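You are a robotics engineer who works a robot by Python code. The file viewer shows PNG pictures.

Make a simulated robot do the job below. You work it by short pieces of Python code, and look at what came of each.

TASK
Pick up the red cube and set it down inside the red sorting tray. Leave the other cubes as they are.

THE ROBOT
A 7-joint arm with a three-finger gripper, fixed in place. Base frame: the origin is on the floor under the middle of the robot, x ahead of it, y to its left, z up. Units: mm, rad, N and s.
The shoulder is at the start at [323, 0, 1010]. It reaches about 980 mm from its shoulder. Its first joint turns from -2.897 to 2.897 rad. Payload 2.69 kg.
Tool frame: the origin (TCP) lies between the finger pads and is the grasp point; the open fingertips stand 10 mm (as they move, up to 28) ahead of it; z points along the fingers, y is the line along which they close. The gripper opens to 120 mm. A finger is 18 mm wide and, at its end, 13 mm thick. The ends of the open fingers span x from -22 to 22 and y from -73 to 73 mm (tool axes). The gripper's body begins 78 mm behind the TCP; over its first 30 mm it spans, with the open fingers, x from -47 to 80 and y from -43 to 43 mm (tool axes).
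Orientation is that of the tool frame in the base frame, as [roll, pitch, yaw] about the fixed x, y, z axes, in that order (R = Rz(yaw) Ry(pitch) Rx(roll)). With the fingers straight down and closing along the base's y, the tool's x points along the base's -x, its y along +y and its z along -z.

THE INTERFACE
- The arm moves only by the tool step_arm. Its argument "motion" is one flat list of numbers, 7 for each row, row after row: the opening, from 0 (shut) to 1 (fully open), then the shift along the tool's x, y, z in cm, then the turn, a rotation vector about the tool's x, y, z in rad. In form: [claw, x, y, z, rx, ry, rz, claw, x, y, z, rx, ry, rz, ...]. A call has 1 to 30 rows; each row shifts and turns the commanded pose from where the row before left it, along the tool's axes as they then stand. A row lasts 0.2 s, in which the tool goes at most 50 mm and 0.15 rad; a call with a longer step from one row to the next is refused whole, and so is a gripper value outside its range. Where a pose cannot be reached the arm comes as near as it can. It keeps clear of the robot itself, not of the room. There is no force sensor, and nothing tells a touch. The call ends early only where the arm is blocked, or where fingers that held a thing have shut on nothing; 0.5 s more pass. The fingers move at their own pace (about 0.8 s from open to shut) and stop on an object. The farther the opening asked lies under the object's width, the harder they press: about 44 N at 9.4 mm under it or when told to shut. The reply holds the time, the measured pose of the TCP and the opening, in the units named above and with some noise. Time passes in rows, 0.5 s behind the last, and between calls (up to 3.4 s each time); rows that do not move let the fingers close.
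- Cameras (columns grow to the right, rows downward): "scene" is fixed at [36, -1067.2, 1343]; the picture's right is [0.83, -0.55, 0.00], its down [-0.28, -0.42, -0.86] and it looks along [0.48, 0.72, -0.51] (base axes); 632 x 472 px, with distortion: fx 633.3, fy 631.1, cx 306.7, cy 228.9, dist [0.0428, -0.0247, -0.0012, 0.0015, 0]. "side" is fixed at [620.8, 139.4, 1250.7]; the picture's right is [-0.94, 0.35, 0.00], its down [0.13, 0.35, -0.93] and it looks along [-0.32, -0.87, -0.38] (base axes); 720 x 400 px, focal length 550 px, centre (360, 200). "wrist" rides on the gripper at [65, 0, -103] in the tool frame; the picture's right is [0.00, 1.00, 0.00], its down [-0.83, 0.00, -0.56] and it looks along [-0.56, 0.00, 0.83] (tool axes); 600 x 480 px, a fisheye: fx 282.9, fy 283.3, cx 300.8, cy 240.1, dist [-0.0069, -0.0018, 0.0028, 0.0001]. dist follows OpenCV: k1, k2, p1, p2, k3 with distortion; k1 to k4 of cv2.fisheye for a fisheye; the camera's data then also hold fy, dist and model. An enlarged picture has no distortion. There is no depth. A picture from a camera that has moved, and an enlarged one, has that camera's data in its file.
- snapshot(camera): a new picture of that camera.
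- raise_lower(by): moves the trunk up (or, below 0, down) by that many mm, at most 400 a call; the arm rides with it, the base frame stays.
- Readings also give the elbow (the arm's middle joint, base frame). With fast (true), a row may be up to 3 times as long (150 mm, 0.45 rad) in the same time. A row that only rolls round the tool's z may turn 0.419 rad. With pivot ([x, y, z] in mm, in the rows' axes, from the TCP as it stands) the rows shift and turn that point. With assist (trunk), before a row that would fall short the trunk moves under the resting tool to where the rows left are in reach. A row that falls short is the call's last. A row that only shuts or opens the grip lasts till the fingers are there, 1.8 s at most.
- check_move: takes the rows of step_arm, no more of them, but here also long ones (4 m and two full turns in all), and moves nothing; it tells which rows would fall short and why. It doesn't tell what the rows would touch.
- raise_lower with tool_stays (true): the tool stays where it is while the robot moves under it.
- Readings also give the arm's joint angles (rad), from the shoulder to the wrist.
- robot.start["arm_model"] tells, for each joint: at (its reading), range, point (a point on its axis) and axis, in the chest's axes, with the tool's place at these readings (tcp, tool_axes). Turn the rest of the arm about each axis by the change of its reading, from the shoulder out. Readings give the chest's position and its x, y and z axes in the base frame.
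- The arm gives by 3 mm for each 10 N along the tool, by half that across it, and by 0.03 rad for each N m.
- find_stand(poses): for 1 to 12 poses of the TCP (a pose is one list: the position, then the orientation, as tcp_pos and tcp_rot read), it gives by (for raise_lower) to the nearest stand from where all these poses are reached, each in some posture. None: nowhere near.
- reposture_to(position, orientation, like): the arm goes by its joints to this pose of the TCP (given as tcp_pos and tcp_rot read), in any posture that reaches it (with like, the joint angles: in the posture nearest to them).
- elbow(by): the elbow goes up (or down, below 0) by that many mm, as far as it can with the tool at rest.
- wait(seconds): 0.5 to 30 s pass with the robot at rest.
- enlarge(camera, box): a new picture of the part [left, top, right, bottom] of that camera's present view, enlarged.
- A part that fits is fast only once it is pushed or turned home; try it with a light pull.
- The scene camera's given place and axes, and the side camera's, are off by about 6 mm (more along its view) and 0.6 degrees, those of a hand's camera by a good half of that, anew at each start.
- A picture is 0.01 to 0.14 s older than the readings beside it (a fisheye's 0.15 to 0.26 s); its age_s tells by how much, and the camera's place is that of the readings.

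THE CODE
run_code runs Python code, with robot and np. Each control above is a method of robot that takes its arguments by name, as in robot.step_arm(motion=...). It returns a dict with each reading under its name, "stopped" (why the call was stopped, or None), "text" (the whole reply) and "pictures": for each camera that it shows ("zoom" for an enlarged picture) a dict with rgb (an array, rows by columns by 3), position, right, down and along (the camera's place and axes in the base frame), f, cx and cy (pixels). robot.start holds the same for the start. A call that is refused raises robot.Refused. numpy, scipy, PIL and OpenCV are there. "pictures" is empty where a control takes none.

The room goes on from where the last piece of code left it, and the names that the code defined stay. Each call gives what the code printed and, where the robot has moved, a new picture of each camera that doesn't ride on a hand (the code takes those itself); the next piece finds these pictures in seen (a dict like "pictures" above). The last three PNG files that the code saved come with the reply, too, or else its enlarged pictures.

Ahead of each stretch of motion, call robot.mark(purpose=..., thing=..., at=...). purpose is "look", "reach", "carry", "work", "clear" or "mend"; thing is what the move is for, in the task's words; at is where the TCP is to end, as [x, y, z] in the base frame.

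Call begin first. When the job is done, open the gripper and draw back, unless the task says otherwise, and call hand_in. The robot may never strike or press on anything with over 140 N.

Request:
begin()

```text
The code runs in /workdir/runs/start0.
time_s: 0.0
tcp_pos: [163.9, -396.4, 1113.3]
tcp_rot: [-3.141, 0.0, -3.141]
opening: 120.1
joint angles: [1.581, 0.112, -0.41, 1.71, 0.045, 1.328, -1.998]
elbow: [307.6, -79.0, 1395.7]
trunk travel left (down, up): [-307.0, 279.0]
chest position: [323.0, -0.9, 1009.6]
chest axes: [[1.0, 0.0002, -0.0007], [-0.0002, 1.0, 0.0004], [0.0007, -0.0004, 1.0]]
at 0 s; pictures: scene, side
```

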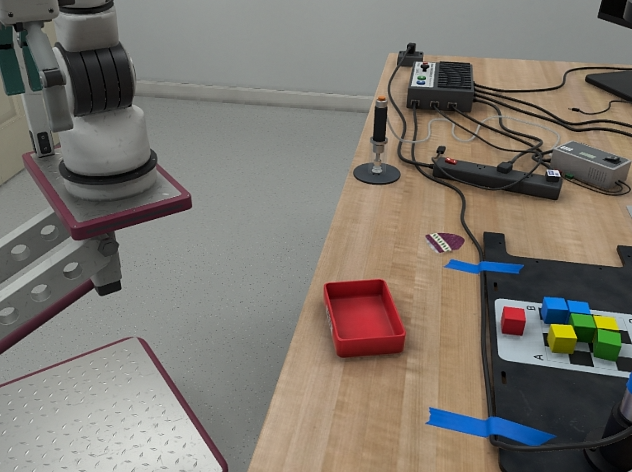

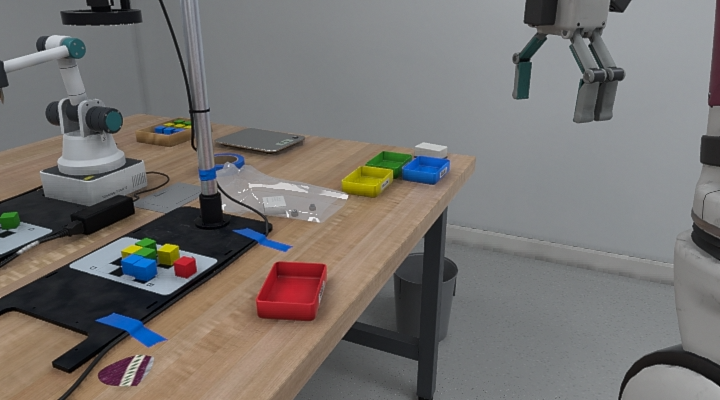

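```python
print(robot.start.keys())
print(robot.start['arm_model'])
for k,v in robot.start['pictures'].items():
    print(k,{a:b for a,b in v.items() if a!='rgb'})
from PIL import Image
z1=robot.enlarge(camera='scene',box=[480,270,632,384])
z2=robot.enlarge(camera='side',box=[105,220,225,300])
z3=robot.snapshot(camera='wrist')
print(z1['text']);print(z2['text'])
for z,n in ((z1,'a'),(z2,'b'),(z3,'c')):
    for k,v in z['pictures'].items():
        print(k,v['rgb'].shape,{a:b for a,b in v.items() if a!='rgb'})
        Image.fromarray(v['rgb']).save(n+'.png')
```

```text
dict_keys(['stopped', 'text', 'time_s', 'tcp_pos', 'tcp_rot', 'opening', 'joint angles', 'elbow', 'trunk travel left (down, up)', 'chest position', 'chest axes', 'pictures', 'arm_model'])
{'at': [1.58057, 0.11222, -0.40945, 1.71025, 0.04608, 1.32854, -1.9991], 'range': [[-2.86234, 2.86234], [-1.46608, 2.05949], [-2.56563, 2.56563], [0.03491, 2.56563], [-2.86234, 2.86234], [-2.00713, 2.00713], [-3.00197, 3.00197]], 'point': [[-0.6, 0.4, -156.4], [-0.7, 0.4, 1.5], [-0.9, -12.7, 118.4], [-17.0, -78.3, 387.2], [-64.1, -185.8, 397.9], [-159.4, -394.7, 341.2], [-159.3, -394.7, 271.2]], 'axis': [[0.0007, -0.0004, -1.0], [1.0, -0.0099, 0.0007], [-0.0018, -0.1116, 0.9937], [0.9134, -0.4047, -0.0438], [-0.4028, -0.8833, -0.2398], [0.9098, -0.4151, 0.0008], [0.0007, -0.0004, -1.0]], 'slides': [False, False, False, False, False, False, False], 'tcp': [-159.2, -394.8, 105.8], 'tool_axes': [[-1.0, -0.0002, -0.0007], [-0.0002, 1.0, -0.0004], [0.0007, -0.0004, -1.0]]}
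scene {'position': array([   36. , -1067.2,  1343. ]), 'right': array([ 0.8335, -0.5525,  0.    ]), 'down': array([-0.2812, -0.4243, -0.8607]), 'along': array([ 0.4756,  0.7174, -0.509 ]), 'f': 633.3, 'cx': 306.7, 'cy': 228.9, 'fy': 631.1, 'dist': array([ 0.0428, -0.0247, -0.0012,  0.0015,  0.    ]), 'model': 'radial', 'age_s': 0.109}
wrist {'position': array([ 100.5, -395.9, 1215.8]), 'right': array([-3.7e-03,  1.0e+00, -8.0e-04]), 'down': array([0.8311, 0.0036, 0.5561]), 'along': array([ 0.5561,  0.0015, -0.8311]), 'f': 282.9, 'cx': 300.8, 'cy': 240.1, 'fy': 283.3, 'dist': array([-0.0069, -0.0018,  0.0028,  0.0001]), 'model': 'fisheye', 'age_s': 0.185}
side {'position': array([ 620.8,  139.4, 1250.7]), 'right': array([-0.9369,  0.3495,  0.    ]), 'down': array([ 0.1313,  0.3521, -0.9267]), 'along': array([-0.3238, -0.8683, -0.3758]), 'f': 549.5, 'cx': 360.0, 'cy': 200.0, 'age_s': 0.106}
4.15 times; it has an f, cx and cy of its own
5.00 times; it has an f, cx and cy of its own
zoom (472, 632, 3) {'position': array([   36. , -1067.2,  1343. ]), 'right': array([ 0.8335, -0.5525,  0.    ]), 'down': array([-0.2812, -0.4243, -0.8607]), 'along': array([ 0.4756,  0.7174, -0.509 ]), 'f': 2627.1, 'cx': -708.3, 'cy': -170.2, 'age_s': 0.109}
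zoom (400, 720, 3) {'position': array([ 620.8,  139.4, 1250.7]), 'right': array([-0.9369,  0.3495,  0.    ]), 'down': array([ 0.1313,  0.3521, -0.9267]), 'along': array([-0.3238, -0.8683, -0.3758]), 'f': 2747.5, 'cx': 1335.0, 'cy': -100.0, 'age_s': 0.106}
wrist (480, 600, 3) {'position': array([ 100.5, -395.9, 1215.8]), 'right': array([-3.7e-03,  1.0e+00, -8.0e-04]), 'down': array([0.8311, 0.0036, 0.5561]), 'along': array([ 0.5561,  0.0015, -0.8311]), 'f': 282.9, 'cx': 300.8, 'cy': 240.1, 'fy': 283.3, 'dist': array([-0.0069, -0.0018,  0.0028,  0.0001]), 'model': 'fisheye', 'age_s': 0.185}
at 0 s; pictures: a.png, b.png, c.png
```

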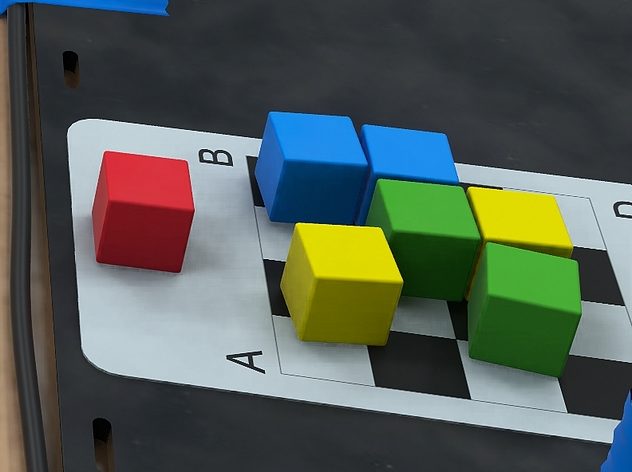

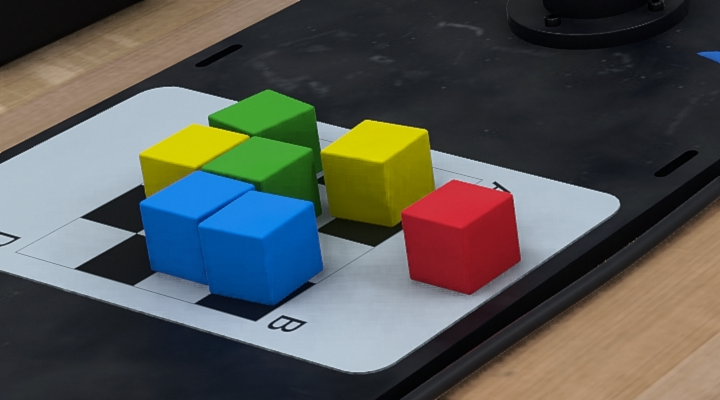

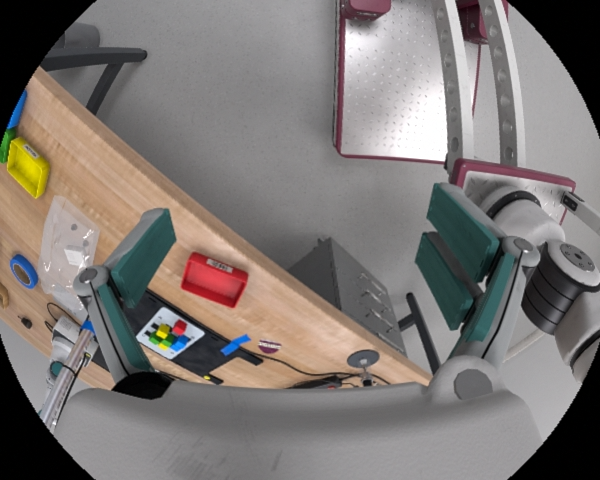

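```python
import cv2
def zoom(cam,box,name=None):
    z=robot.enlarge(camera=cam,box=box)['pictures']['zoom']
    if name: Image.fromarray(z['rgb']).save(name)
    return z
ZA=z1['pictures']['zoom'];ZB=z2['pictures']['zoom']
TA=zoom('scene',[300,265,432,365],'a.png')
TB=zoom('side',[225,250,360,330],'b.png')
TC=zoom('wrist',[120,235,280,365],'c.png')
```

```text
at 0 s; pictures: a.png, b.png, c.png
```

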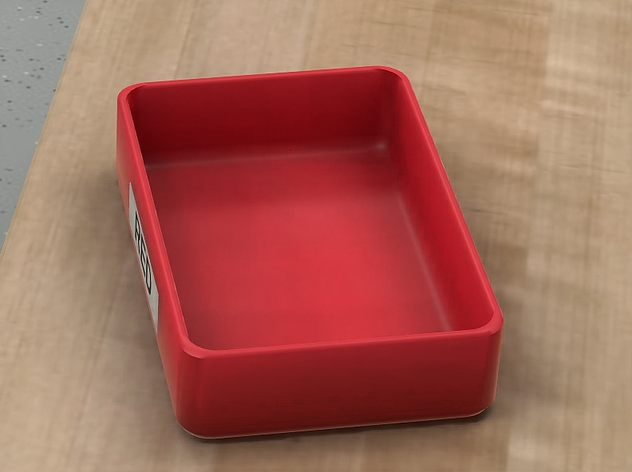

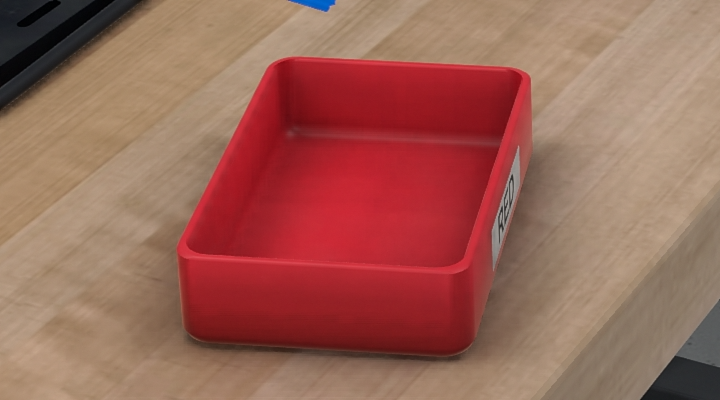

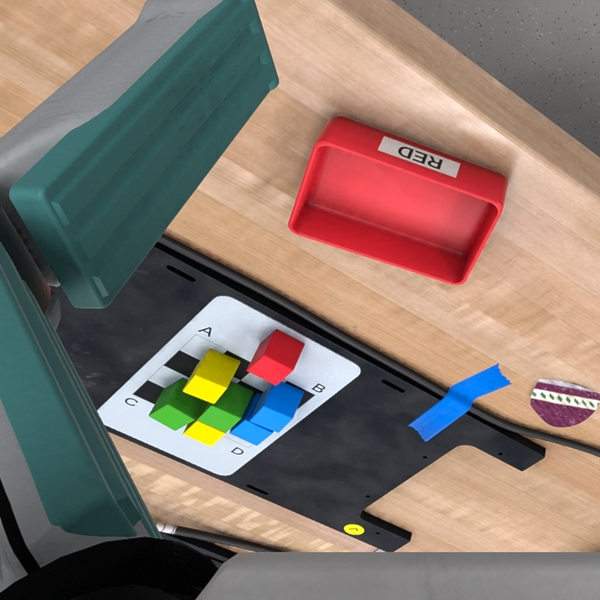

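```python
CA=zoom('scene',[487,300,540,340],'a.png')
CB=zoom('side',[158,252,212,282],'b.png')
CC=zoom('wrist',[155,305,205,355],'c.png')
for z in (CA,CB,CC): print({a:b for a,b in z.items() if a!='rgb'}, z['rgb'].shape)
```

```text
{'position': array([   36. , -1067.2,  1343. ]), 'right': array([ 0.8335, -0.5525,  0.    ]), 'down': array([-0.2812, -0.4243, -0.8607]), 'along': array([ 0.4756,  0.7174, -0.509 ]), 'f': 7475.9, 'cx': -2109.8, 'cy': -838.0, 'age_s': 0.109} (472, 632, 3)
{'position': array([ 620.8,  139.4, 1250.7]), 'right': array([-0.9369,  0.3495,  0.    ]), 'down': array([ 0.1313,  0.3521, -0.9267]), 'along': array([-0.3238, -0.8683, -0.3758]), 'f': 7326.6, 'cx': 2693.3, 'cy': -693.3, 'age_s': 0.106} (400, 720, 3)
{'position': array([ 100.5, -395.9, 1215.8]), 'right': array([-3.7e-03,  1.0e+00, -8.0e-04]), 'down': array([0.8311, 0.0036, 0.5561]), 'along': array([ 0.5561,  0.0015, -0.8311]), 'f': 2238.3, 'cx': 1381.9, 'cy': -507.1, 'age_s': 0.185} (600, 600, 3)
at 0 s; pictures: a.png, b.png, c.png
```

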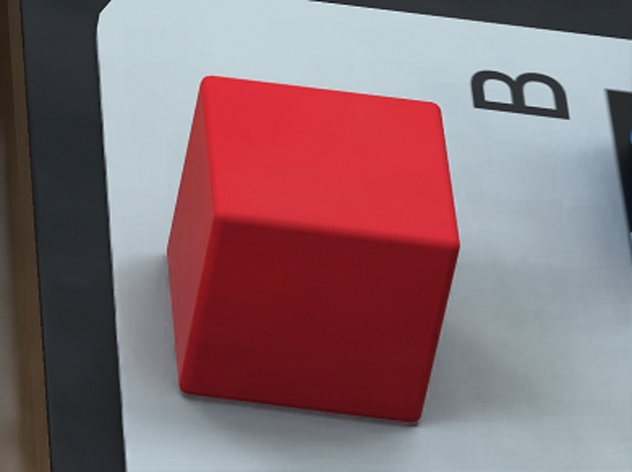

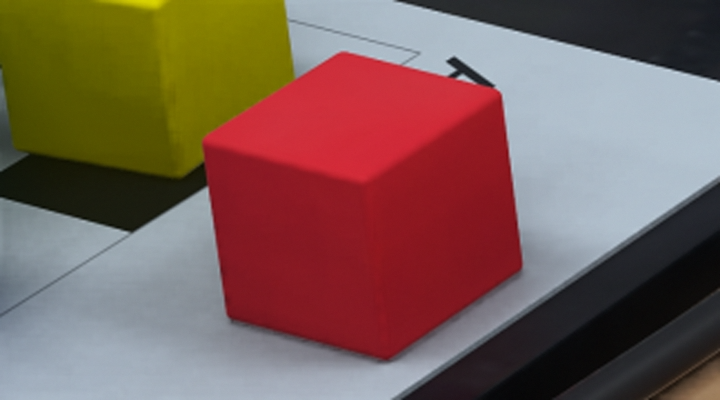

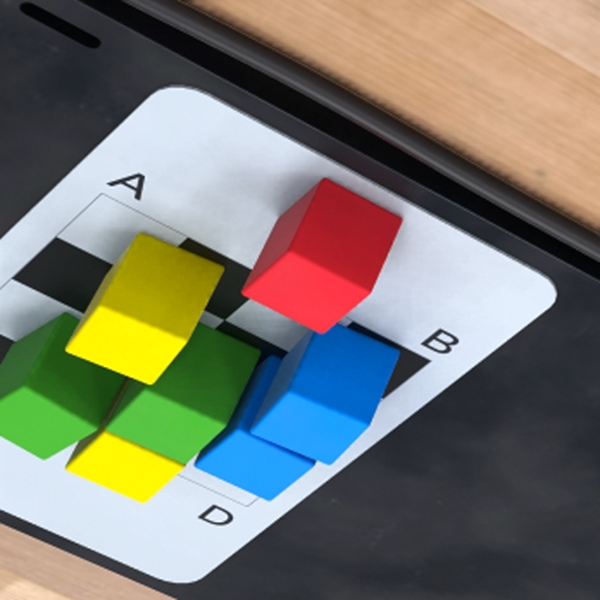

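```python
def ray(z,u,v):
    if 'dist' in z:
        K=np.array([[z['f'],0,z['cx']],[0,z['fy'],z['cy']],[0,0,1.]])
        p=np.array([[[u,v]]],float)
        if z['model']=='fisheye': x,y=cv2.fisheye.undistortPoints(p,K,np.array(z['dist'],float))[0,0]
        else: x,y=cv2.undistortPoints(p,K,np.array(z['dist'],float))[0,0]
    else:
        x=(u-z['cx'])/z['f'];y=(v-z['cy'])/z['f']
    d=z['right']*x+z['down']*y+z['along']
    return np.array(z['position'],float),d/np.linalg.norm(d)
def tri(*obs):
    A=np.zeros((3,3));b=np.zeros(3);rs=[ray(*o) for o in obs]
    for p,d in rs:
        M=np.eye(3)-np.outer(d,d);A+=M;b+=M@p
    X=np.linalg.solve(A,b)
    return X.round(1),[round(float(np.linalg.norm(np.cross(X-p,d))),1) for p,d in rs]
def onz(z,u,v,h):
    p,d=ray(z,u,v);return p+d*(h-p[2])/d[2]
pts={'P1':((203,74),(368,184),(368,291)),'P2':((440,101),(203,141),(323,336)),'P3':((461,248),(343,50),(242,295)),'P4':((215,217),(502,90),(289,252)),'B4':((180,393),(523,268),(324,177))}
for k,(a,b,c) in pts.items():
    print(k,tri((CA,*a),(CB,*b)),tri((CA,*a),(CB,*b),(CC,*c)))
# tray
tp={'T1':((114,86),(472,274),(508,177)),'T2':((403,65),(173,255),(463,288)),'T3':((508,331),(278,56),(285,229)),'T4':((186,357),(534,69),(318,142))}
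tp['T1']=((114,86),(472,274),(505,204))
for k,(a,b,c) in tp.items():
    print(k,tri((TA,*a),(TB,*b)),tri((TA,*a),(TB,*b),(TC,*c)))
print('yellow',[tri((ZA,*a),(ZB,*b)) for a,b in [((295,222),(386,162)),((382,227),(321,151)),((403,282),(365,120)),((314,278),(428,128))]])
print('blue',[tri((ZA,*a),(ZB,*b)) for a,b in [((269,111),(264,238)),((350,116),(199,224)),((368,165),(251,190)),((284,161),(314,202))]])
```

```text
P1 (array([ 612.1, -659.1,  836.4]), [0.6, 0.6]) (array([ 610.9, -662. ,  837.2]), [1.9, 2.5, 2.9])
P2 (array([ 629.6, -676.9,  836.4]), [0.8, 0.8]) (array([ 628.9, -679. ,  837.4]), [1.2, 2.4, 2.6])
P3 (array([ 612.3, -694.8,  836.1]), [0.3, 0.3]) (array([ 611.7, -696.7,  837.1]), [1.0, 2.0, 2.3])
P4 (array([ 594.9, -676.7,  836.2]), [0.1, 0.1]) (array([ 594.1, -679. ,  837.2]), [1.5, 2.0, 2.5])
B4 (array([ 595. , -676.8,  811.9]), [0.2, 0.2]) (array([ 594.1, -679.2,  812.9]), [1.7, 2.1, 2.7])
T1 (array([ 451.6, -485. ,  833.7]), [2.3, 2.3]) (array([ 450.1, -489.2,  834. ]), [3.7, 3.2, 3.1])
T2 (array([ 527.7, -523.4,  834. ]), [1.2, 1.2]) (array([ 526.7, -526.4,  834.3]), [2.4, 2.1, 2.4])
T3 (array([ 474.8, -630.4,  832.1]), [1.1, 1.1]) (array([ 473.3, -634. ,  833. ]), [2.6, 2.8, 3.1])
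T4 (array([ 399.9, -592.7,  832.2]), [2.7, 2.7]) (array([ 399.2, -595.7,  833.6]), [3.8, 3.1, 3.1])
yellow [(array([ 632.5, -715.1,  836.2]), [0.9, 0.9]), (array([ 652.2, -731.2,  836.2]), [1.0, 1.0]), (array([ 637.3, -750.2,  835.6]), [0.5, 0.5]), (array([ 617.4, -734.8,  836. ]), [0.1, 0.1])]
blue [(array([ 670.4, -674.7,  836.8]), [1.2, 1.2]), (array([ 689.3, -691. ,  837.1]), [1.3, 1.3]), (array([ 673.8, -709.8,  836.5]), [1.0, 1.0]), (array([ 654.8, -693.7,  836.3]), [0.5, 0.5])]
at 0 s; pictures: none, as the robot has not moved
```

```python
RB=zoom('side',[0,0,260,145],'a.png')
RA=zoom('scene',[532,350,632,472],'b.png')
RC=zoom('wrist',[20,280,170,440],'c.png')
S=robot.start['pictures']
print('pole base',onz(S['side'],212,222,812))
print('board centre',onz(ZB,255,232,812))
for y in (-650,-700,-730,-760,-800):
    out=[]
    for u,v in ((60,18),(142,17),(101,27)):
        p,d=ray(S['side'],u,v);out.append((p+d*(y-p[1])/d[1]).round())
    print(y,out)
```

```text
pole base [ 550.46108961 -868.18846115  812.        ]
board centre [ 675.07487112 -726.82680356  812.        ]
-650 [array([ 718., -650., 1204.]), array([ 624., -650., 1204.]), array([ 674., -650., 1193.])]
-700 [array([ 724., -700., 1202.]), array([ 624., -700., 1201.]), array([ 677., -700., 1189.])]
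-730 [array([ 727., -730., 1200.]), array([ 624., -730., 1199.]), array([ 679., -730., 1187.])]
-760 [array([ 731., -760., 1198.]), array([ 624., -760., 1197.]), array([ 681., -760., 1185.])]
-800 [array([ 736., -800., 1196.]), array([ 624., -800., 1195.]), array([ 684., -800., 1182.])]
at 0 s; pictures: a.png, b.png, c.png
```

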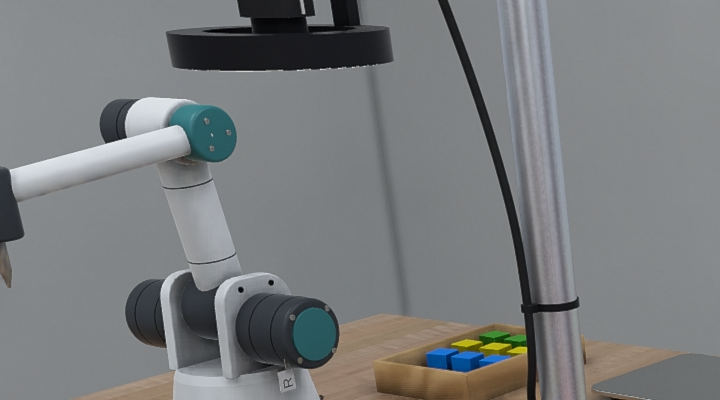

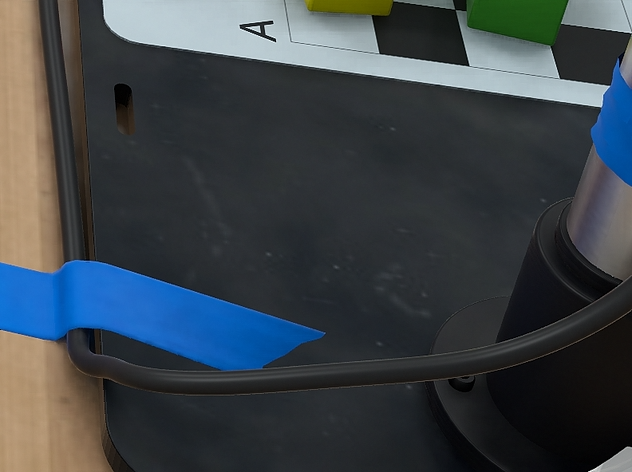

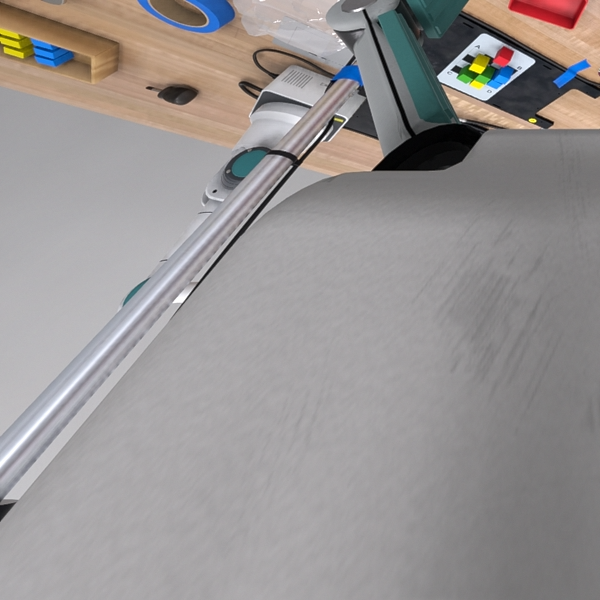

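```python
RA=zoom('scene',[552,0,632,60],'a.png')
HA=zoom('scene',[0,0,200,180],'b.png')
HB=zoom('side',[460,0,720,145],'c.png')
```

```text
at 0 s; pictures: a.png, b.png, c.png
```

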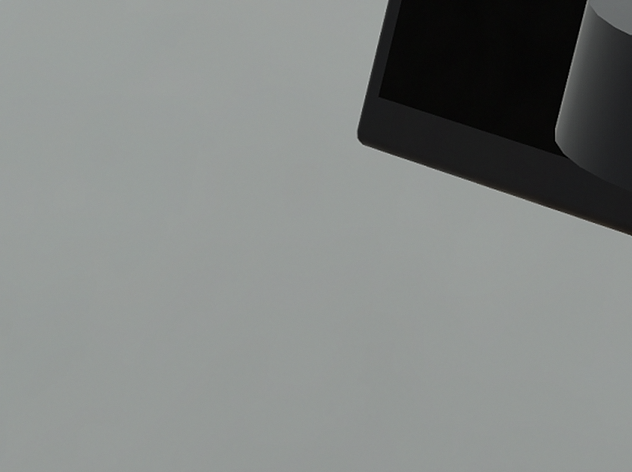

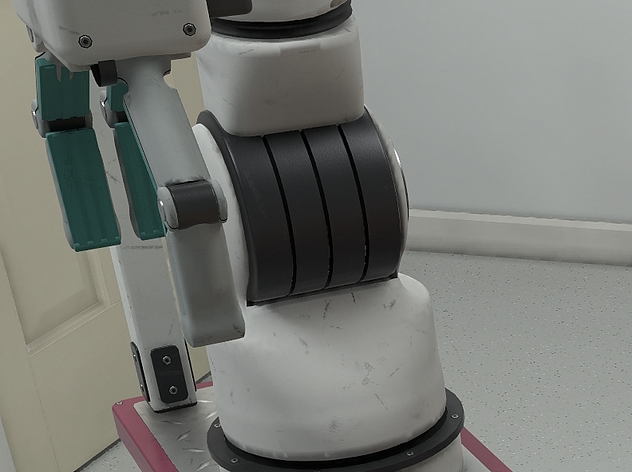

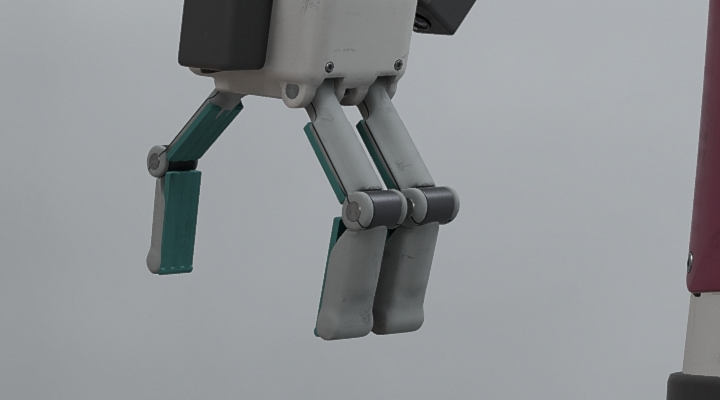

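```python
from scipy.optimize import least_squares
from scipy.spatial.transform import Rotation as Rot
def sd(z,u,v,c):
    p,d=ray(z,u,v);n=np.array([d[1],-d[0]]);n/=np.linalg.norm(n);return (c-p[:2])@n
f=lambda x:[sd(RA,555,135,x[:2])-x[2],sd(RB,172,66,x[:2])-x[2],sd(RB,392,60,x[:2])+x[2]]
r=least_squares(f,[680,-730,50]).x;print('ring',r)
for z,u,v in ((RA,555,135),(RB,172,66),(RB,392,60),(RB,166,32)):
    p,d=ray(z,u,v);t=(r[:2]-p[:2])@d[:2]/(d[:2]@d[:2]);print((p+t*d).round())
# table height
print('table',tri((TA,200,438),(TB,531,172)))
print('tray bottom edge', [onz(TB,u,v,h).round(1) for h in (800,804,808) for u,v in ((205,343),(445,357))])
print([onz(TB,u,v,833).round(1) for u,v in ((195,259),(445,274))])
print([onz(TA,u,v,h).round(1) for h in (800,804,808) for u,v in ((210,438),(470,417))])
print([onz(TA,u,v,833).round(1) for u,v in ((210,357),(480,336))])
def Rdown(yawdeg): return Rot.from_euler('xyz',[np.pi,0,np.radians(yawdeg)])
for yaw in (135,225):
    P=[[612,-678,842,np.pi,0,np.radians(yaw)],[612,-678,900,np.pi,0,np.radians(yaw)],[463,-560,835,np.pi,0,np.radians(154)]]
    print(robot.find_stand(poses=P)['text'])
print(Rdown(135).as_matrix().round(2))
```

```text
ring [ 676.07505995 -743.73483631   51.22395656]
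[ 650. -700. 1203.]
[ 727. -738. 1192.]
[ 625. -744. 1191.]
[ 727. -738. 1208.]
table (array([ 405.1, -589.4,  798.5]), [0.3, 0.3])
tray bottom edge [array([ 521. , -529.8,  800. ]), array([ 458.8, -499.3,  800. ]), array([ 521.9, -523.9,  804. ]), array([ 460.2, -493.6,  804. ]), array([ 522.8, -517.9,  808. ]), array([ 461.7, -487.9,  808. ])]
[array([ 523. , -522.1,  833. ]), array([ 460. , -490.5,  833. ])]
[array([ 406. , -592.1,  800. ]), array([ 469.1, -624. ,  800. ]), array([ 403.3, -595.6,  804. ]), array([ 465.9, -627.3,  804. ]), array([ 400.6, -599.1,  808. ]), array([ 462.7, -630.6,  808. ])]
[array([ 401.7, -596.4,  833. ]), array([ 465.4, -628.6,  833. ])]
by: None
by: None
[[-0.71  0.71  0.  ]
 [ 0.71  0.71  0.  ]
 [ 0.    0.   -1.  ]]
at 0 s; pictures: scene, side
```

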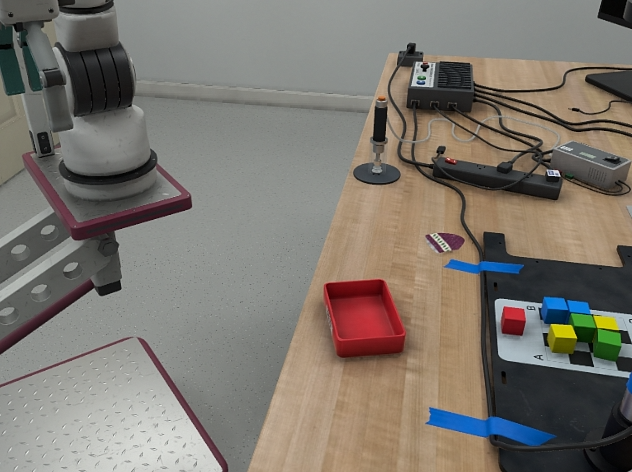

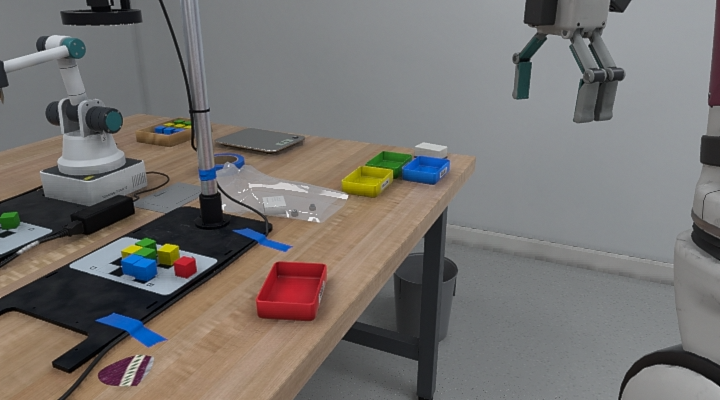

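```python
def Rt(yaw,tilt): return Rdown(yaw)*Rot.from_euler('y',-np.radians(tilt))
Rg=Rt(134.5,15);print(Rg.as_matrix().round(3))
last=robot.start
def cur(): return np.array(last['tcp_pos'],float),Rot.from_euler('xyz',last['tcp_rot'])
def rows(poses,start=None):
    p,R=start or cur();out=[]
    for g,q,Q in poses:
        out+=[float(g)]+list(R.inv().apply(q-p)/10)+list((R.inv()*Q).as_rotvec());p,R=q,Q
    return [float(x) for x in out]
def bez(P,s):
    P=[np.array(p,float) for p in P]
    while len(P)>1:P=[a*(1-s)+b*s for a,b in zip(P,P[1:])]
    return P[0]
def path(P,R0,R1,g0,g1,n,rs=(0,1)):
    ss=np.linspace(0,1,400);pp=np.array([bez(P,s) for s in ss]);L=np.r_[0,np.cumsum(np.linalg.norm(np.diff(pp,axis=0),axis=1))]
    out=[];rv=(R0.inv()*R1).as_rotvec()
    for i in range(1,n+1):
        t=i/n;e=t*t*(3-2*t);s=np.interp(e*L[-1],L,ss)
        k=np.clip((e-rs[0])/(rs[1]-rs[0]),0,1)
        out.append((g0+(g1-g0)*e,bez(P,s),R0*Rot.from_rotvec(rv*k)))
    return out
zt=Rg.apply([0,0,1])
grasp=np.array([612,-678,829.])-20*zt
pre=grasp-65*zt
p0,R0=cur()
ps=path([p0,pre-130*zt+np.array([-60,40,0]),pre],R0,Rg,1,0.5,20)
m=rows(ps);print(pre,np.linalg.norm(np.array(m).reshape(-1,7)[:,1:4],axis=1).max())
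print(robot.check_move(motion=rows(ps+[(0.5,grasp,Rg),(0.5,grasp+[0,0,60],Rg),(0.5,np.array([460,-558,900.]),Rt(153.5,15)),(0.5,np.array([460,-558,838.]),Rt(153.5,15))]))['text'])
```

```text
[[-0.677  0.713  0.181]
 [ 0.689  0.701 -0.185]
 [-0.259  0.    -0.966]]
[ 596.58026335 -662.30876199  911.10369523] 4.149778803234698
every row is in reach
at 0 s; pictures: scene, side
```

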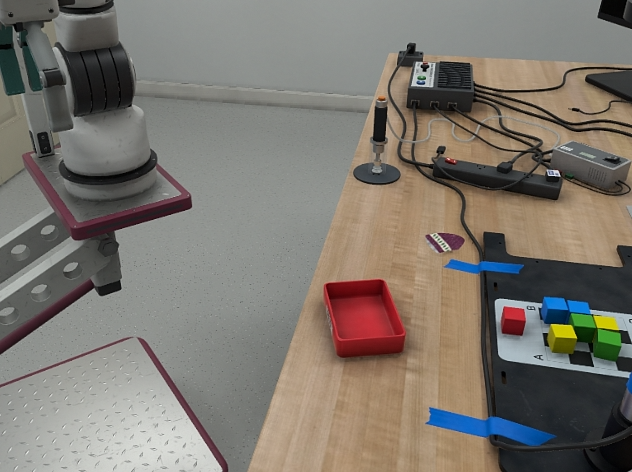

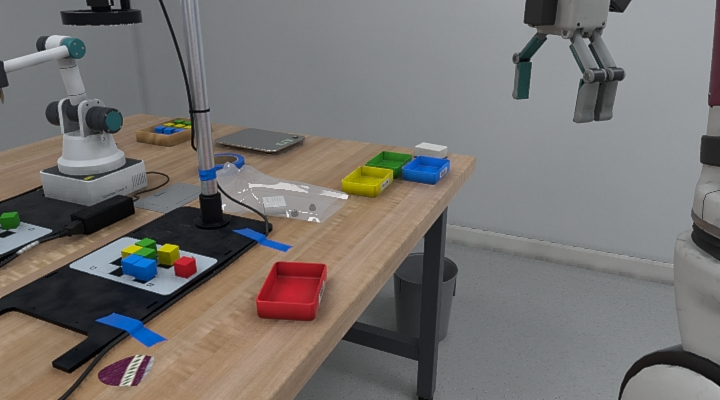

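```python
robot.mark(purpose='reach',thing='red cube',at=[float(x) for x in grasp])
last=robot.step_arm(motion=m);print(last['text'])
W=robot.snapshot(camera='wrist')['pictures']['wrist'];Image.fromarray(W['rgb']).save('a.png')
GA=zoom('scene',[450,215,610,355],'b.png')
GB=zoom('side',[100,180,290,290],'c.png')
```

```text
time_s: 5.1
tcp_pos: [597.0, -662.1, 911.3]
tcp_rot: [3.139, 0.261, 2.346]
opening: 60.6
joint angles: [1.077, 0.873, -0.276, 1.1, 0.389, 0.979, -0.623]
elbow: [466.2, -285.8, 1231.6]
joints allow a turn about the tool's z of: [3.84, -2.967]
trunk travel left (down, up): [-307.0, 279.0]
chest position: [323.2, -0.4, 1008.0]
chest axes: [[1.0, 0.0, -0.001], [0.0, 1.0, 0.001], [0.001, -0.001, 1.0]]
at 5 s; pictures: scene, side, a.png, b.png, c.png
```

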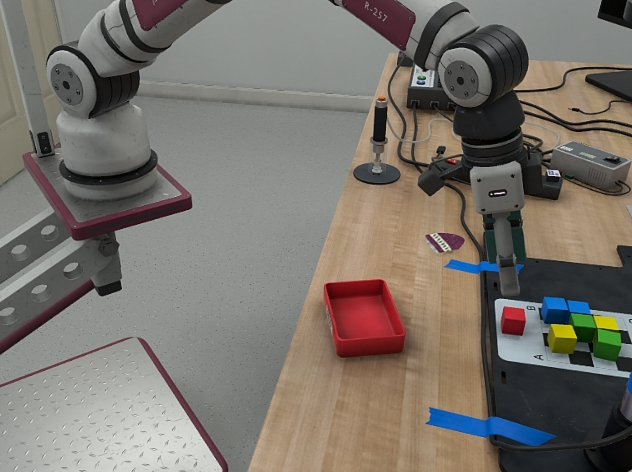

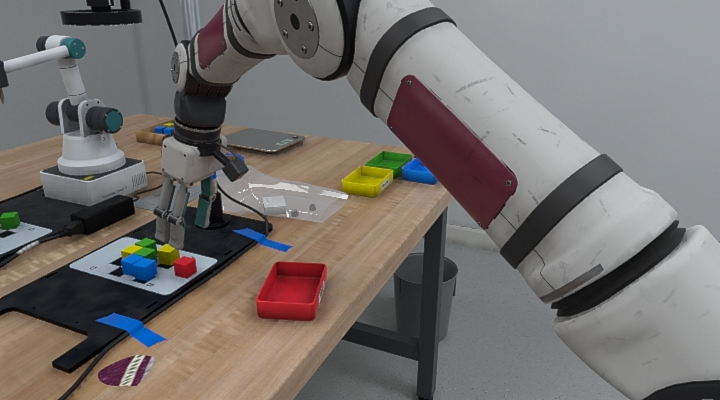

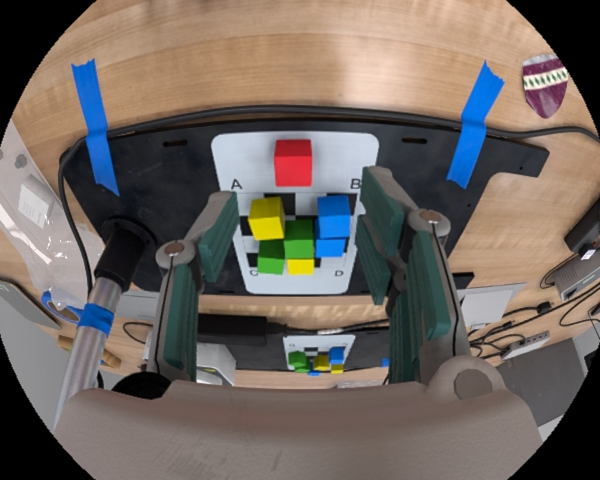

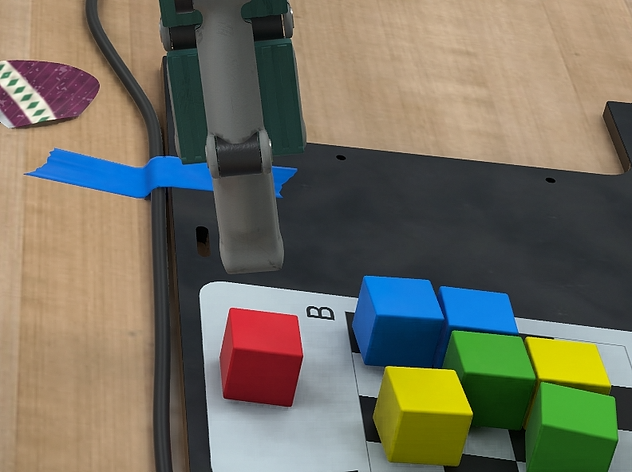

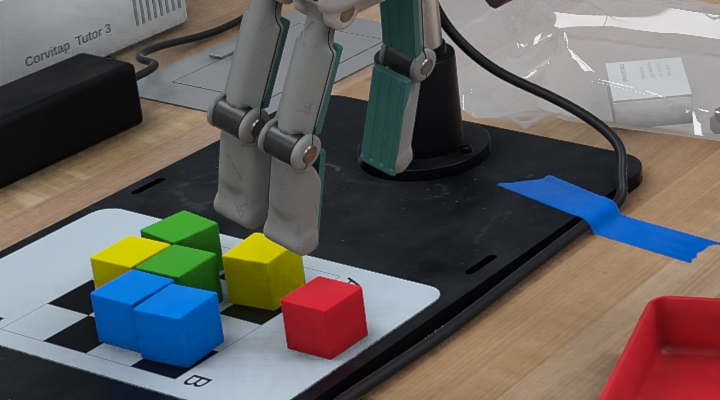

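```python
WZ=zoom('wrist',[255,125,335,205],'a.png')
FA=zoom('scene',[478,240,548,300],'b.png')
FB=zoom('side',[145,205,235,255],'c.png')
def proj(z,X):
    d=np.array(X)-z['position'];return np.array([z['cx']+z['f']*(d@z['right'])/(d@z['along']),z['cy']+z['f']*(d@z['down'])/(d@z['along'])]).round(1)
p,R=cur()
for t in ([9,-30.3,27],[-9,-30.3,27],[9,-43,27],[-9,-43,27],[22,30.3,27],[-22,30.3,27],[22,43,27],[-22,43,27]):
    X=p+R.apply(t);print(t,proj(FA,X),proj(FB,X))
for X in ([612.1,-659.1,836.4],[629.6,-676.9,836.4],[612.3,-694.8,836.1],[594.9,-676.7,836.2]): print(proj(WZ,X))
```

```text
[9, -30.3, 27] [235.4 441.1] [485.1 191.2]
[-9, -30.3, 27] [357.9 430.8] [412.9 154.1]
[9, -43, 27] [239.7 490.4] [527.1 166.9]
[-9, -43, 27] [363.9 480.4] [455.5 130.4]
[22, 30.3, 27] [134.9 231.3] [324.5 345.3]
[-22, 30.3, 27] [415.1 204.2] [140.4 247.2]
[22, 43, 27] [132.4 189.2] [276.4 374. ]
[-22, 43, 27] [408.9 161.7] [ 90.6 274.1]
[476.9 259.6]
[463.3 477.1]
[218.8 479.7]
[209.7 262.4]
at 5 s; pictures: a.png, b.png, c.png
```

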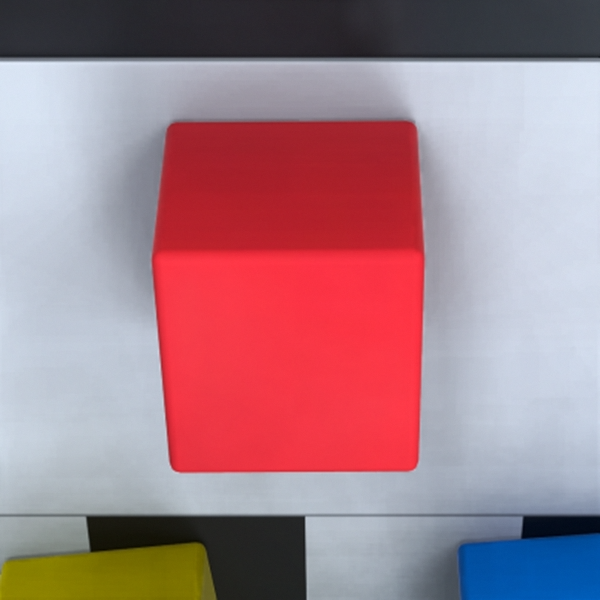

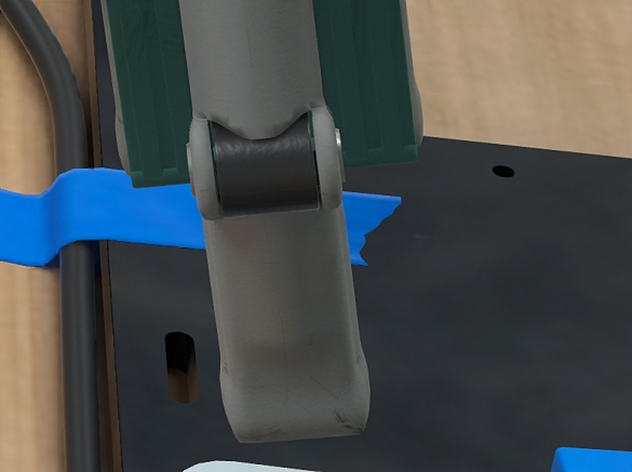

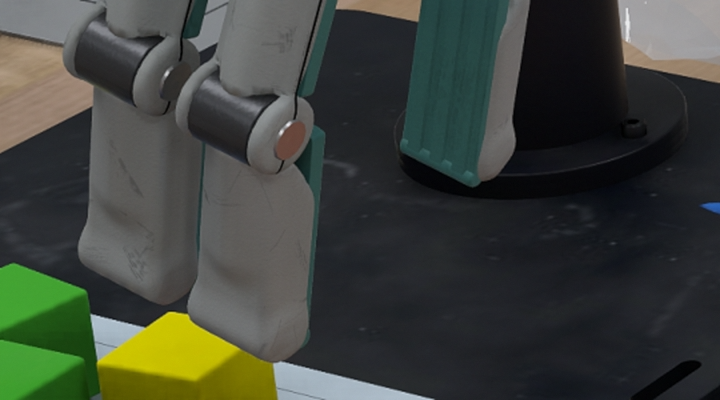

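```python
X,e=tri((FA,132,187),(FB,309,345));print(X,e,'true',p+R.apply([22,30.3,27]),'off',p+R.apply([22,30.3,27])-X, 'in tool',R.inv().apply(X-p))
obs=[((-1,-1,1),(151,251)),((-1,1,1),(426,251)),((1,1,1),(418,471)),((1,-1,1),(170,472)),((-1,-1,-1),(167,121)),((-1,1,-1),(417,120))]
def pj(z,X):
    d=np.array(X)-z['position'];return np.array([z['cx']+z['f']*(d@z['right'])/(d@z['along']),z['cy']+z['f']*(d@z['down'])/(d@z['along'])])
for size in (25,25.4):
    def f(x):
        Q=Rot.from_euler('z',x[3],degrees=True)
        return np.concatenate([pj(WZ,x[:3]+Q.apply(np.array(c)*size/2))-uv for c,uv in obs])
    s=least_squares(f,[612,-678,824,-45]);print(size,s.x.round(1),np.abs(s.fun).max())
for k,uv in (('P1',(426,251)),('P2',(418,471)),('P3',(170,472)),('P4',(151,251))):
    print(k,tri((WZ,*uv),(CC,*pts[k][2])))
```

```text
[ 612.1 -625.2  883.5] [0.9, 0.9] true [ 608.67898643 -630.62541742  879.61337936] off [-3.42101357 -5.42541742 -3.88662064] in tool [22.42793438 36.55130286 22.87903012]
25 [ 608.5 -680.1  823.2  -45.1] 3.591955210954893
25.4 [ 609.7 -681.4  820.4  -45.1] 3.5919562989732867
P1 (array([ 605.2, -660.6,  842.1]), [1.2, 1.2])
P2 (array([ 621.1, -676.2,  844.4]), [0.7, 0.7])
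P3 (array([ 604.6, -693.6,  843.6]), [0.7, 0.7])
P4 (array([ 587.8, -676.9,  843.1]), [0.7, 0.7])
at 5 s; pictures: none, as the robot has not moved
```

```python
Rg=Rt(134.8,15);zt=Rg.apply([0,0,1])
grasp=np.array([608.8,-681.2,826.])-20*zt
p,R=cur()
ps=path([p,grasp-35*zt,grasp],R,Rg,0.5,0.5,7)+[(0.5,grasp,Rg),(0.15,grasp,Rg)]
robot.mark(purpose='reach',thing='red cube',at=[float(x) for x in grasp])
last=robot.step_arm(motion=rows(ps));print(last['text'],grasp)
W=robot.snapshot(camera='wrist')['pictures']['wrist'];Image.fromarray(W['rgb']).save('a.png')
GA=zoom('scene',[465,260,585,360],'b.png')
GB=zoom('side',[115,215,255,295],'c.png')
```

```text
time_s: 7.6
tcp_pos: [604.1, -676.0, 846.2]
tcp_rot: [-3.133, 0.26, 2.349]
opening: 25.0
joint angles: [1.087, 0.995, -0.257, 1.051, 0.401, 0.902, -0.628]
elbow: [475.9, -312.0, 1191.4]
joints allow a turn about the tool's z of: [3.84, -2.967]
trunk travel left (down, up): [-307.0, 279.0]
chest position: [323.2, -0.5, 1008.0]
chest axes: [[1.0, 0.0, -0.001], [0.0, 1.0, 0.0011], [0.001, -0.0011, 1.0]] [ 605.15254493 -677.52699159  845.31851653]
at 8 s; pictures: scene, side, a.png, b.png, c.png
```

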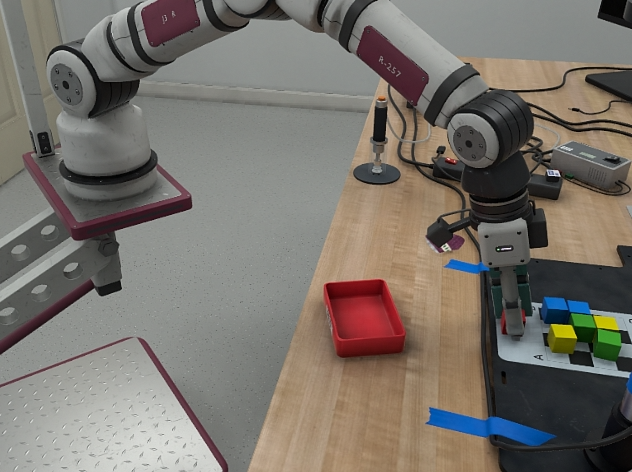

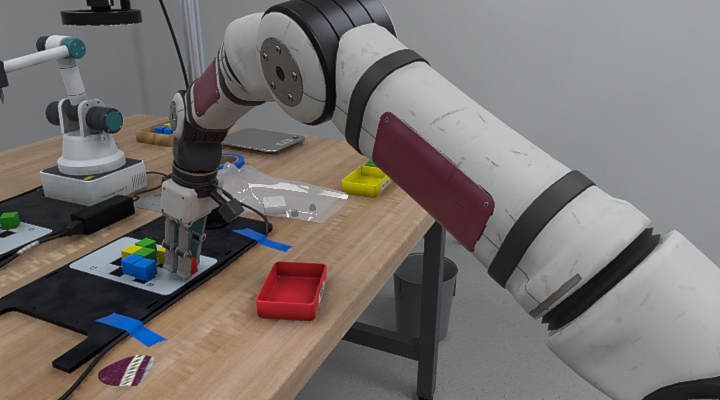

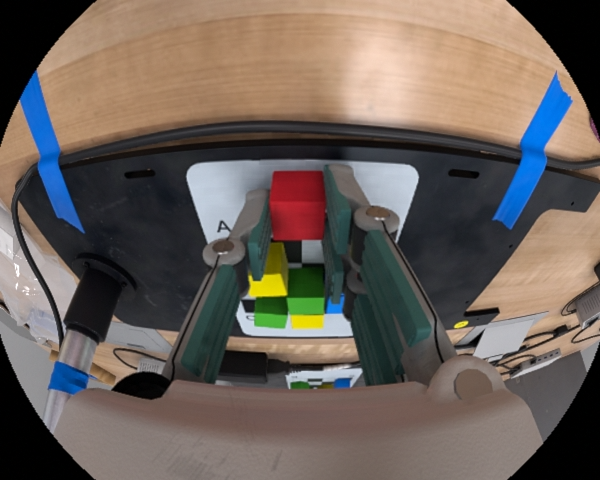

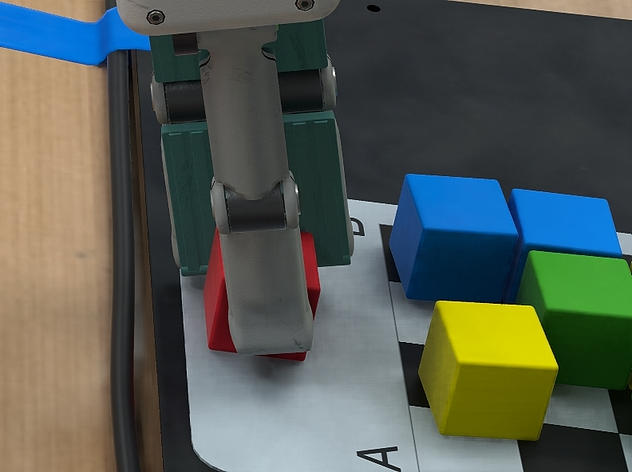

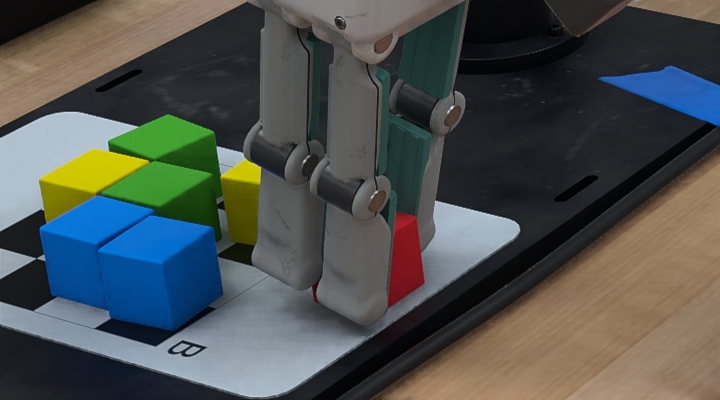

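```python
gp,gR=cur()
Rp=Rt(153.3,15);zp=Rp.apply([0,0,1])
place=np.array([460,-562.5,817.])-20*zp
over=place+[0,0,50]
ps=path([gp,gp+[-8,8,85],over+[0,0,60],over],gR,Rp,0.15,0.15,14,rs=(0.15,0.9))
for g,q,Q in ps: print(q.round())
m=rows(ps);c=robot.check_move(motion=m)['text'];print(c)
if 'every row' in c:
    robot.mark(purpose='carry',thing='red cube',at=[float(x) for x in place])
    last=robot.step_arm(motion=m);print(last['text'])
    W=robot.snapshot(camera='wrist')['pictures']['wrist'];Image.fromarray(W['rgb']).save('a.png')
    GA=zoom('scene',[290,255,440,367],'b.png')
    GB=zoom('side',[200,225,380,330],'c.png')
```

```text
[ 604. -676.  850.]
[ 602. -674.  859.]
[ 597. -670.  872.]
[ 587. -662.  887.]
[ 573. -651.  900.]
[ 556. -637.  911.]
[ 536. -622.  918.]
[ 516. -607.  922.]
[ 497. -592.  922.]
[ 480. -579.  918.]
[ 466. -568.  910.]
[ 458. -562.  899.]
[ 456. -560.  890.]
[ 455. -560.  886.]
every row is in reach
time_s: 10.8
tcp_pos: [454.1, -561.8, 885.6]
tcp_rot: [3.137, 0.263, 2.676]
opening: 25.0
joint angles: [1.353, 0.599, -0.108, 1.688, 0.417, 0.756, -1.265]
elbow: [372.5, -246.0, 1312.6]
joints allow a turn about the tool's z of: [4.712, -2.793]
trunk travel left (down, up): [-307.0, 279.0]
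chest position: [323.1, -0.3, 1008.0]
chest axes: [[1.0, 0.0, -0.0008], [0.0, 1.0, 0.0009], [0.0008, -0.0009, 1.0]]
at 11 s; pictures: scene, side, a.png, b.png, c.png
```

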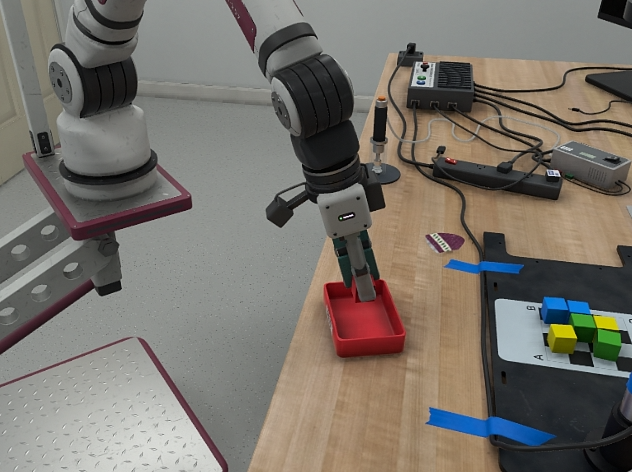

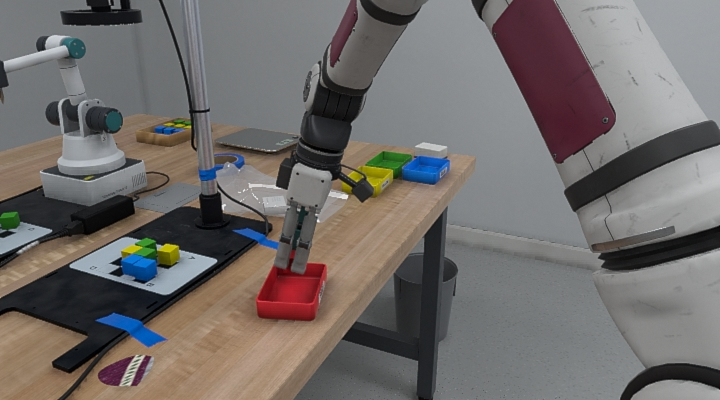

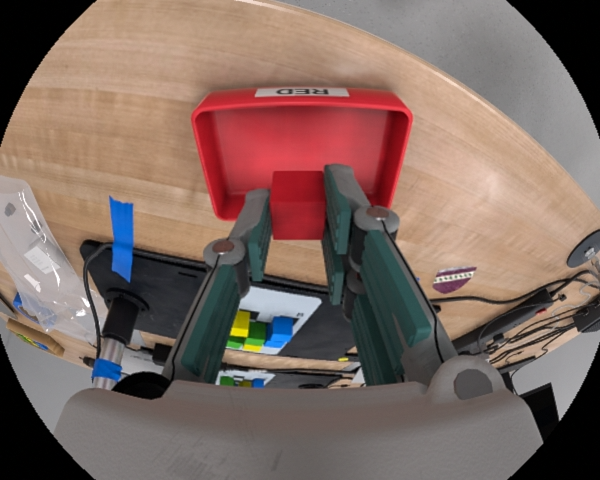

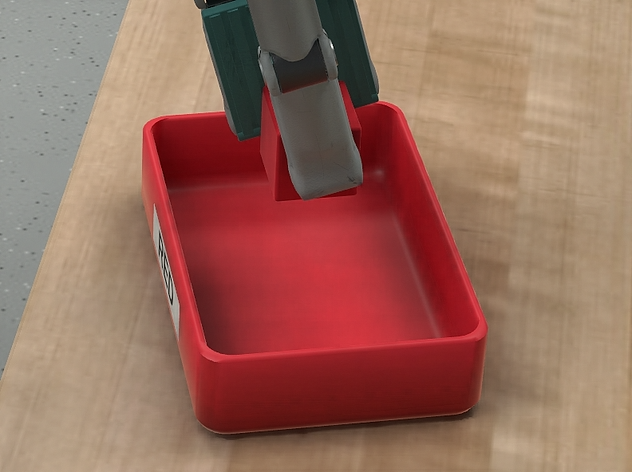

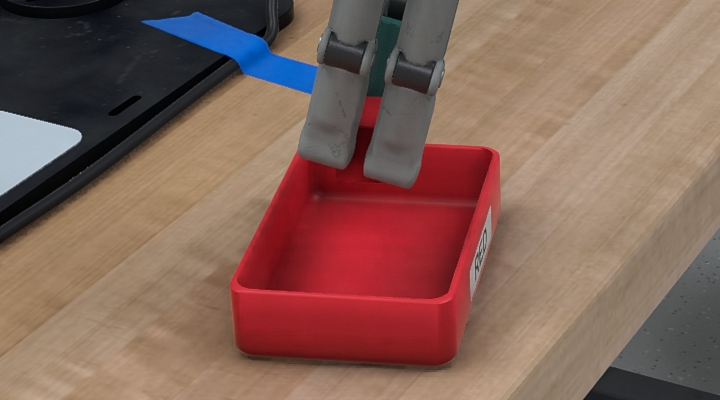

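```python
n=np.array([np.cos(np.radians(63.3)),np.sin(np.radians(63.3)),0])
for z,a,b in ((TB,(400,65),(395,138)),(TA,(260,78),(262,157)),(TB,(320,267),(320,350)),(TA,(340,347),(340,428))):
    r=onz(z,*a,833);p_,d=ray(z,*b);t=(r-p_)@n/(d@n);print(r.round(1),(p_+t*d).round(1))
p,R=cur()
for c in ([595,-676.8,811.7],[612.3,-694.8,811.7]):
    off=np.array([-3.4,-4.3,-2])
    X=p+R.apply(gR.inv().apply(np.array(c)+off-gp))-off;print(X.round(1),proj(GA,X))
```

```text
[ 441.2 -610.8  833. ] [ 443.6 -612.   806.5]
[ 487.8 -504.4  833. ] [ 489.3 -505.1  803.9]
[ 491.5 -506.   833. ] [ 492.7 -506.6  805.7]
[ 432.2 -611.8  833. ] [ 433.5 -612.5  805.1]
[ 447.6 -566.   850.9] [290.4 204.4]
[ 469.8 -577.4  851. ] [371.6 198.6]
at 11 s; pictures: none, as the robot has not moved
```

```python
p,R=cur()
place=np.array([456.5,-561.5,838.5])
ps=path([p,place+[0,0,20],place],R,Rp,0.15,0.15,7)
robot.mark(purpose='carry',thing='red cube',at=[float(x) for x in place])
last=robot.step_arm(motion=rows(ps));print(last['text'])
W2=robot.snapshot(camera='wrist')['pictures']['wrist'];Image.fromarray(W2['rgb']).save('a.png')
GA=zoom('scene',[310,275,420,360],'b.png')
GB=zoom('side',[225,250,360,330],'c.png')
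```

```text
time_s: 12.4
tcp_pos: [457.0, -561.3, 839.8]
tcp_rot: [3.137, 0.263, 2.676]
opening: 25.0
joint angles: [1.368, 0.665, -0.079, 1.717, 0.447, 0.658, -1.306]
elbow: [373.9, -268.7, 1294.0]
joints allow a turn about the tool's z of: [4.887, -2.793]
trunk travel left (down, up): [-307.0, 279.0]
chest position: [323.0, -0.1, 1008.1]
chest axes: [[1.0, 0.0, -0.0008], [0.0, 1.0, 0.0007], [0.0008, -0.0007, 1.0]]
at 12 s; pictures: scene, side, a.png, b.png, c.png
```

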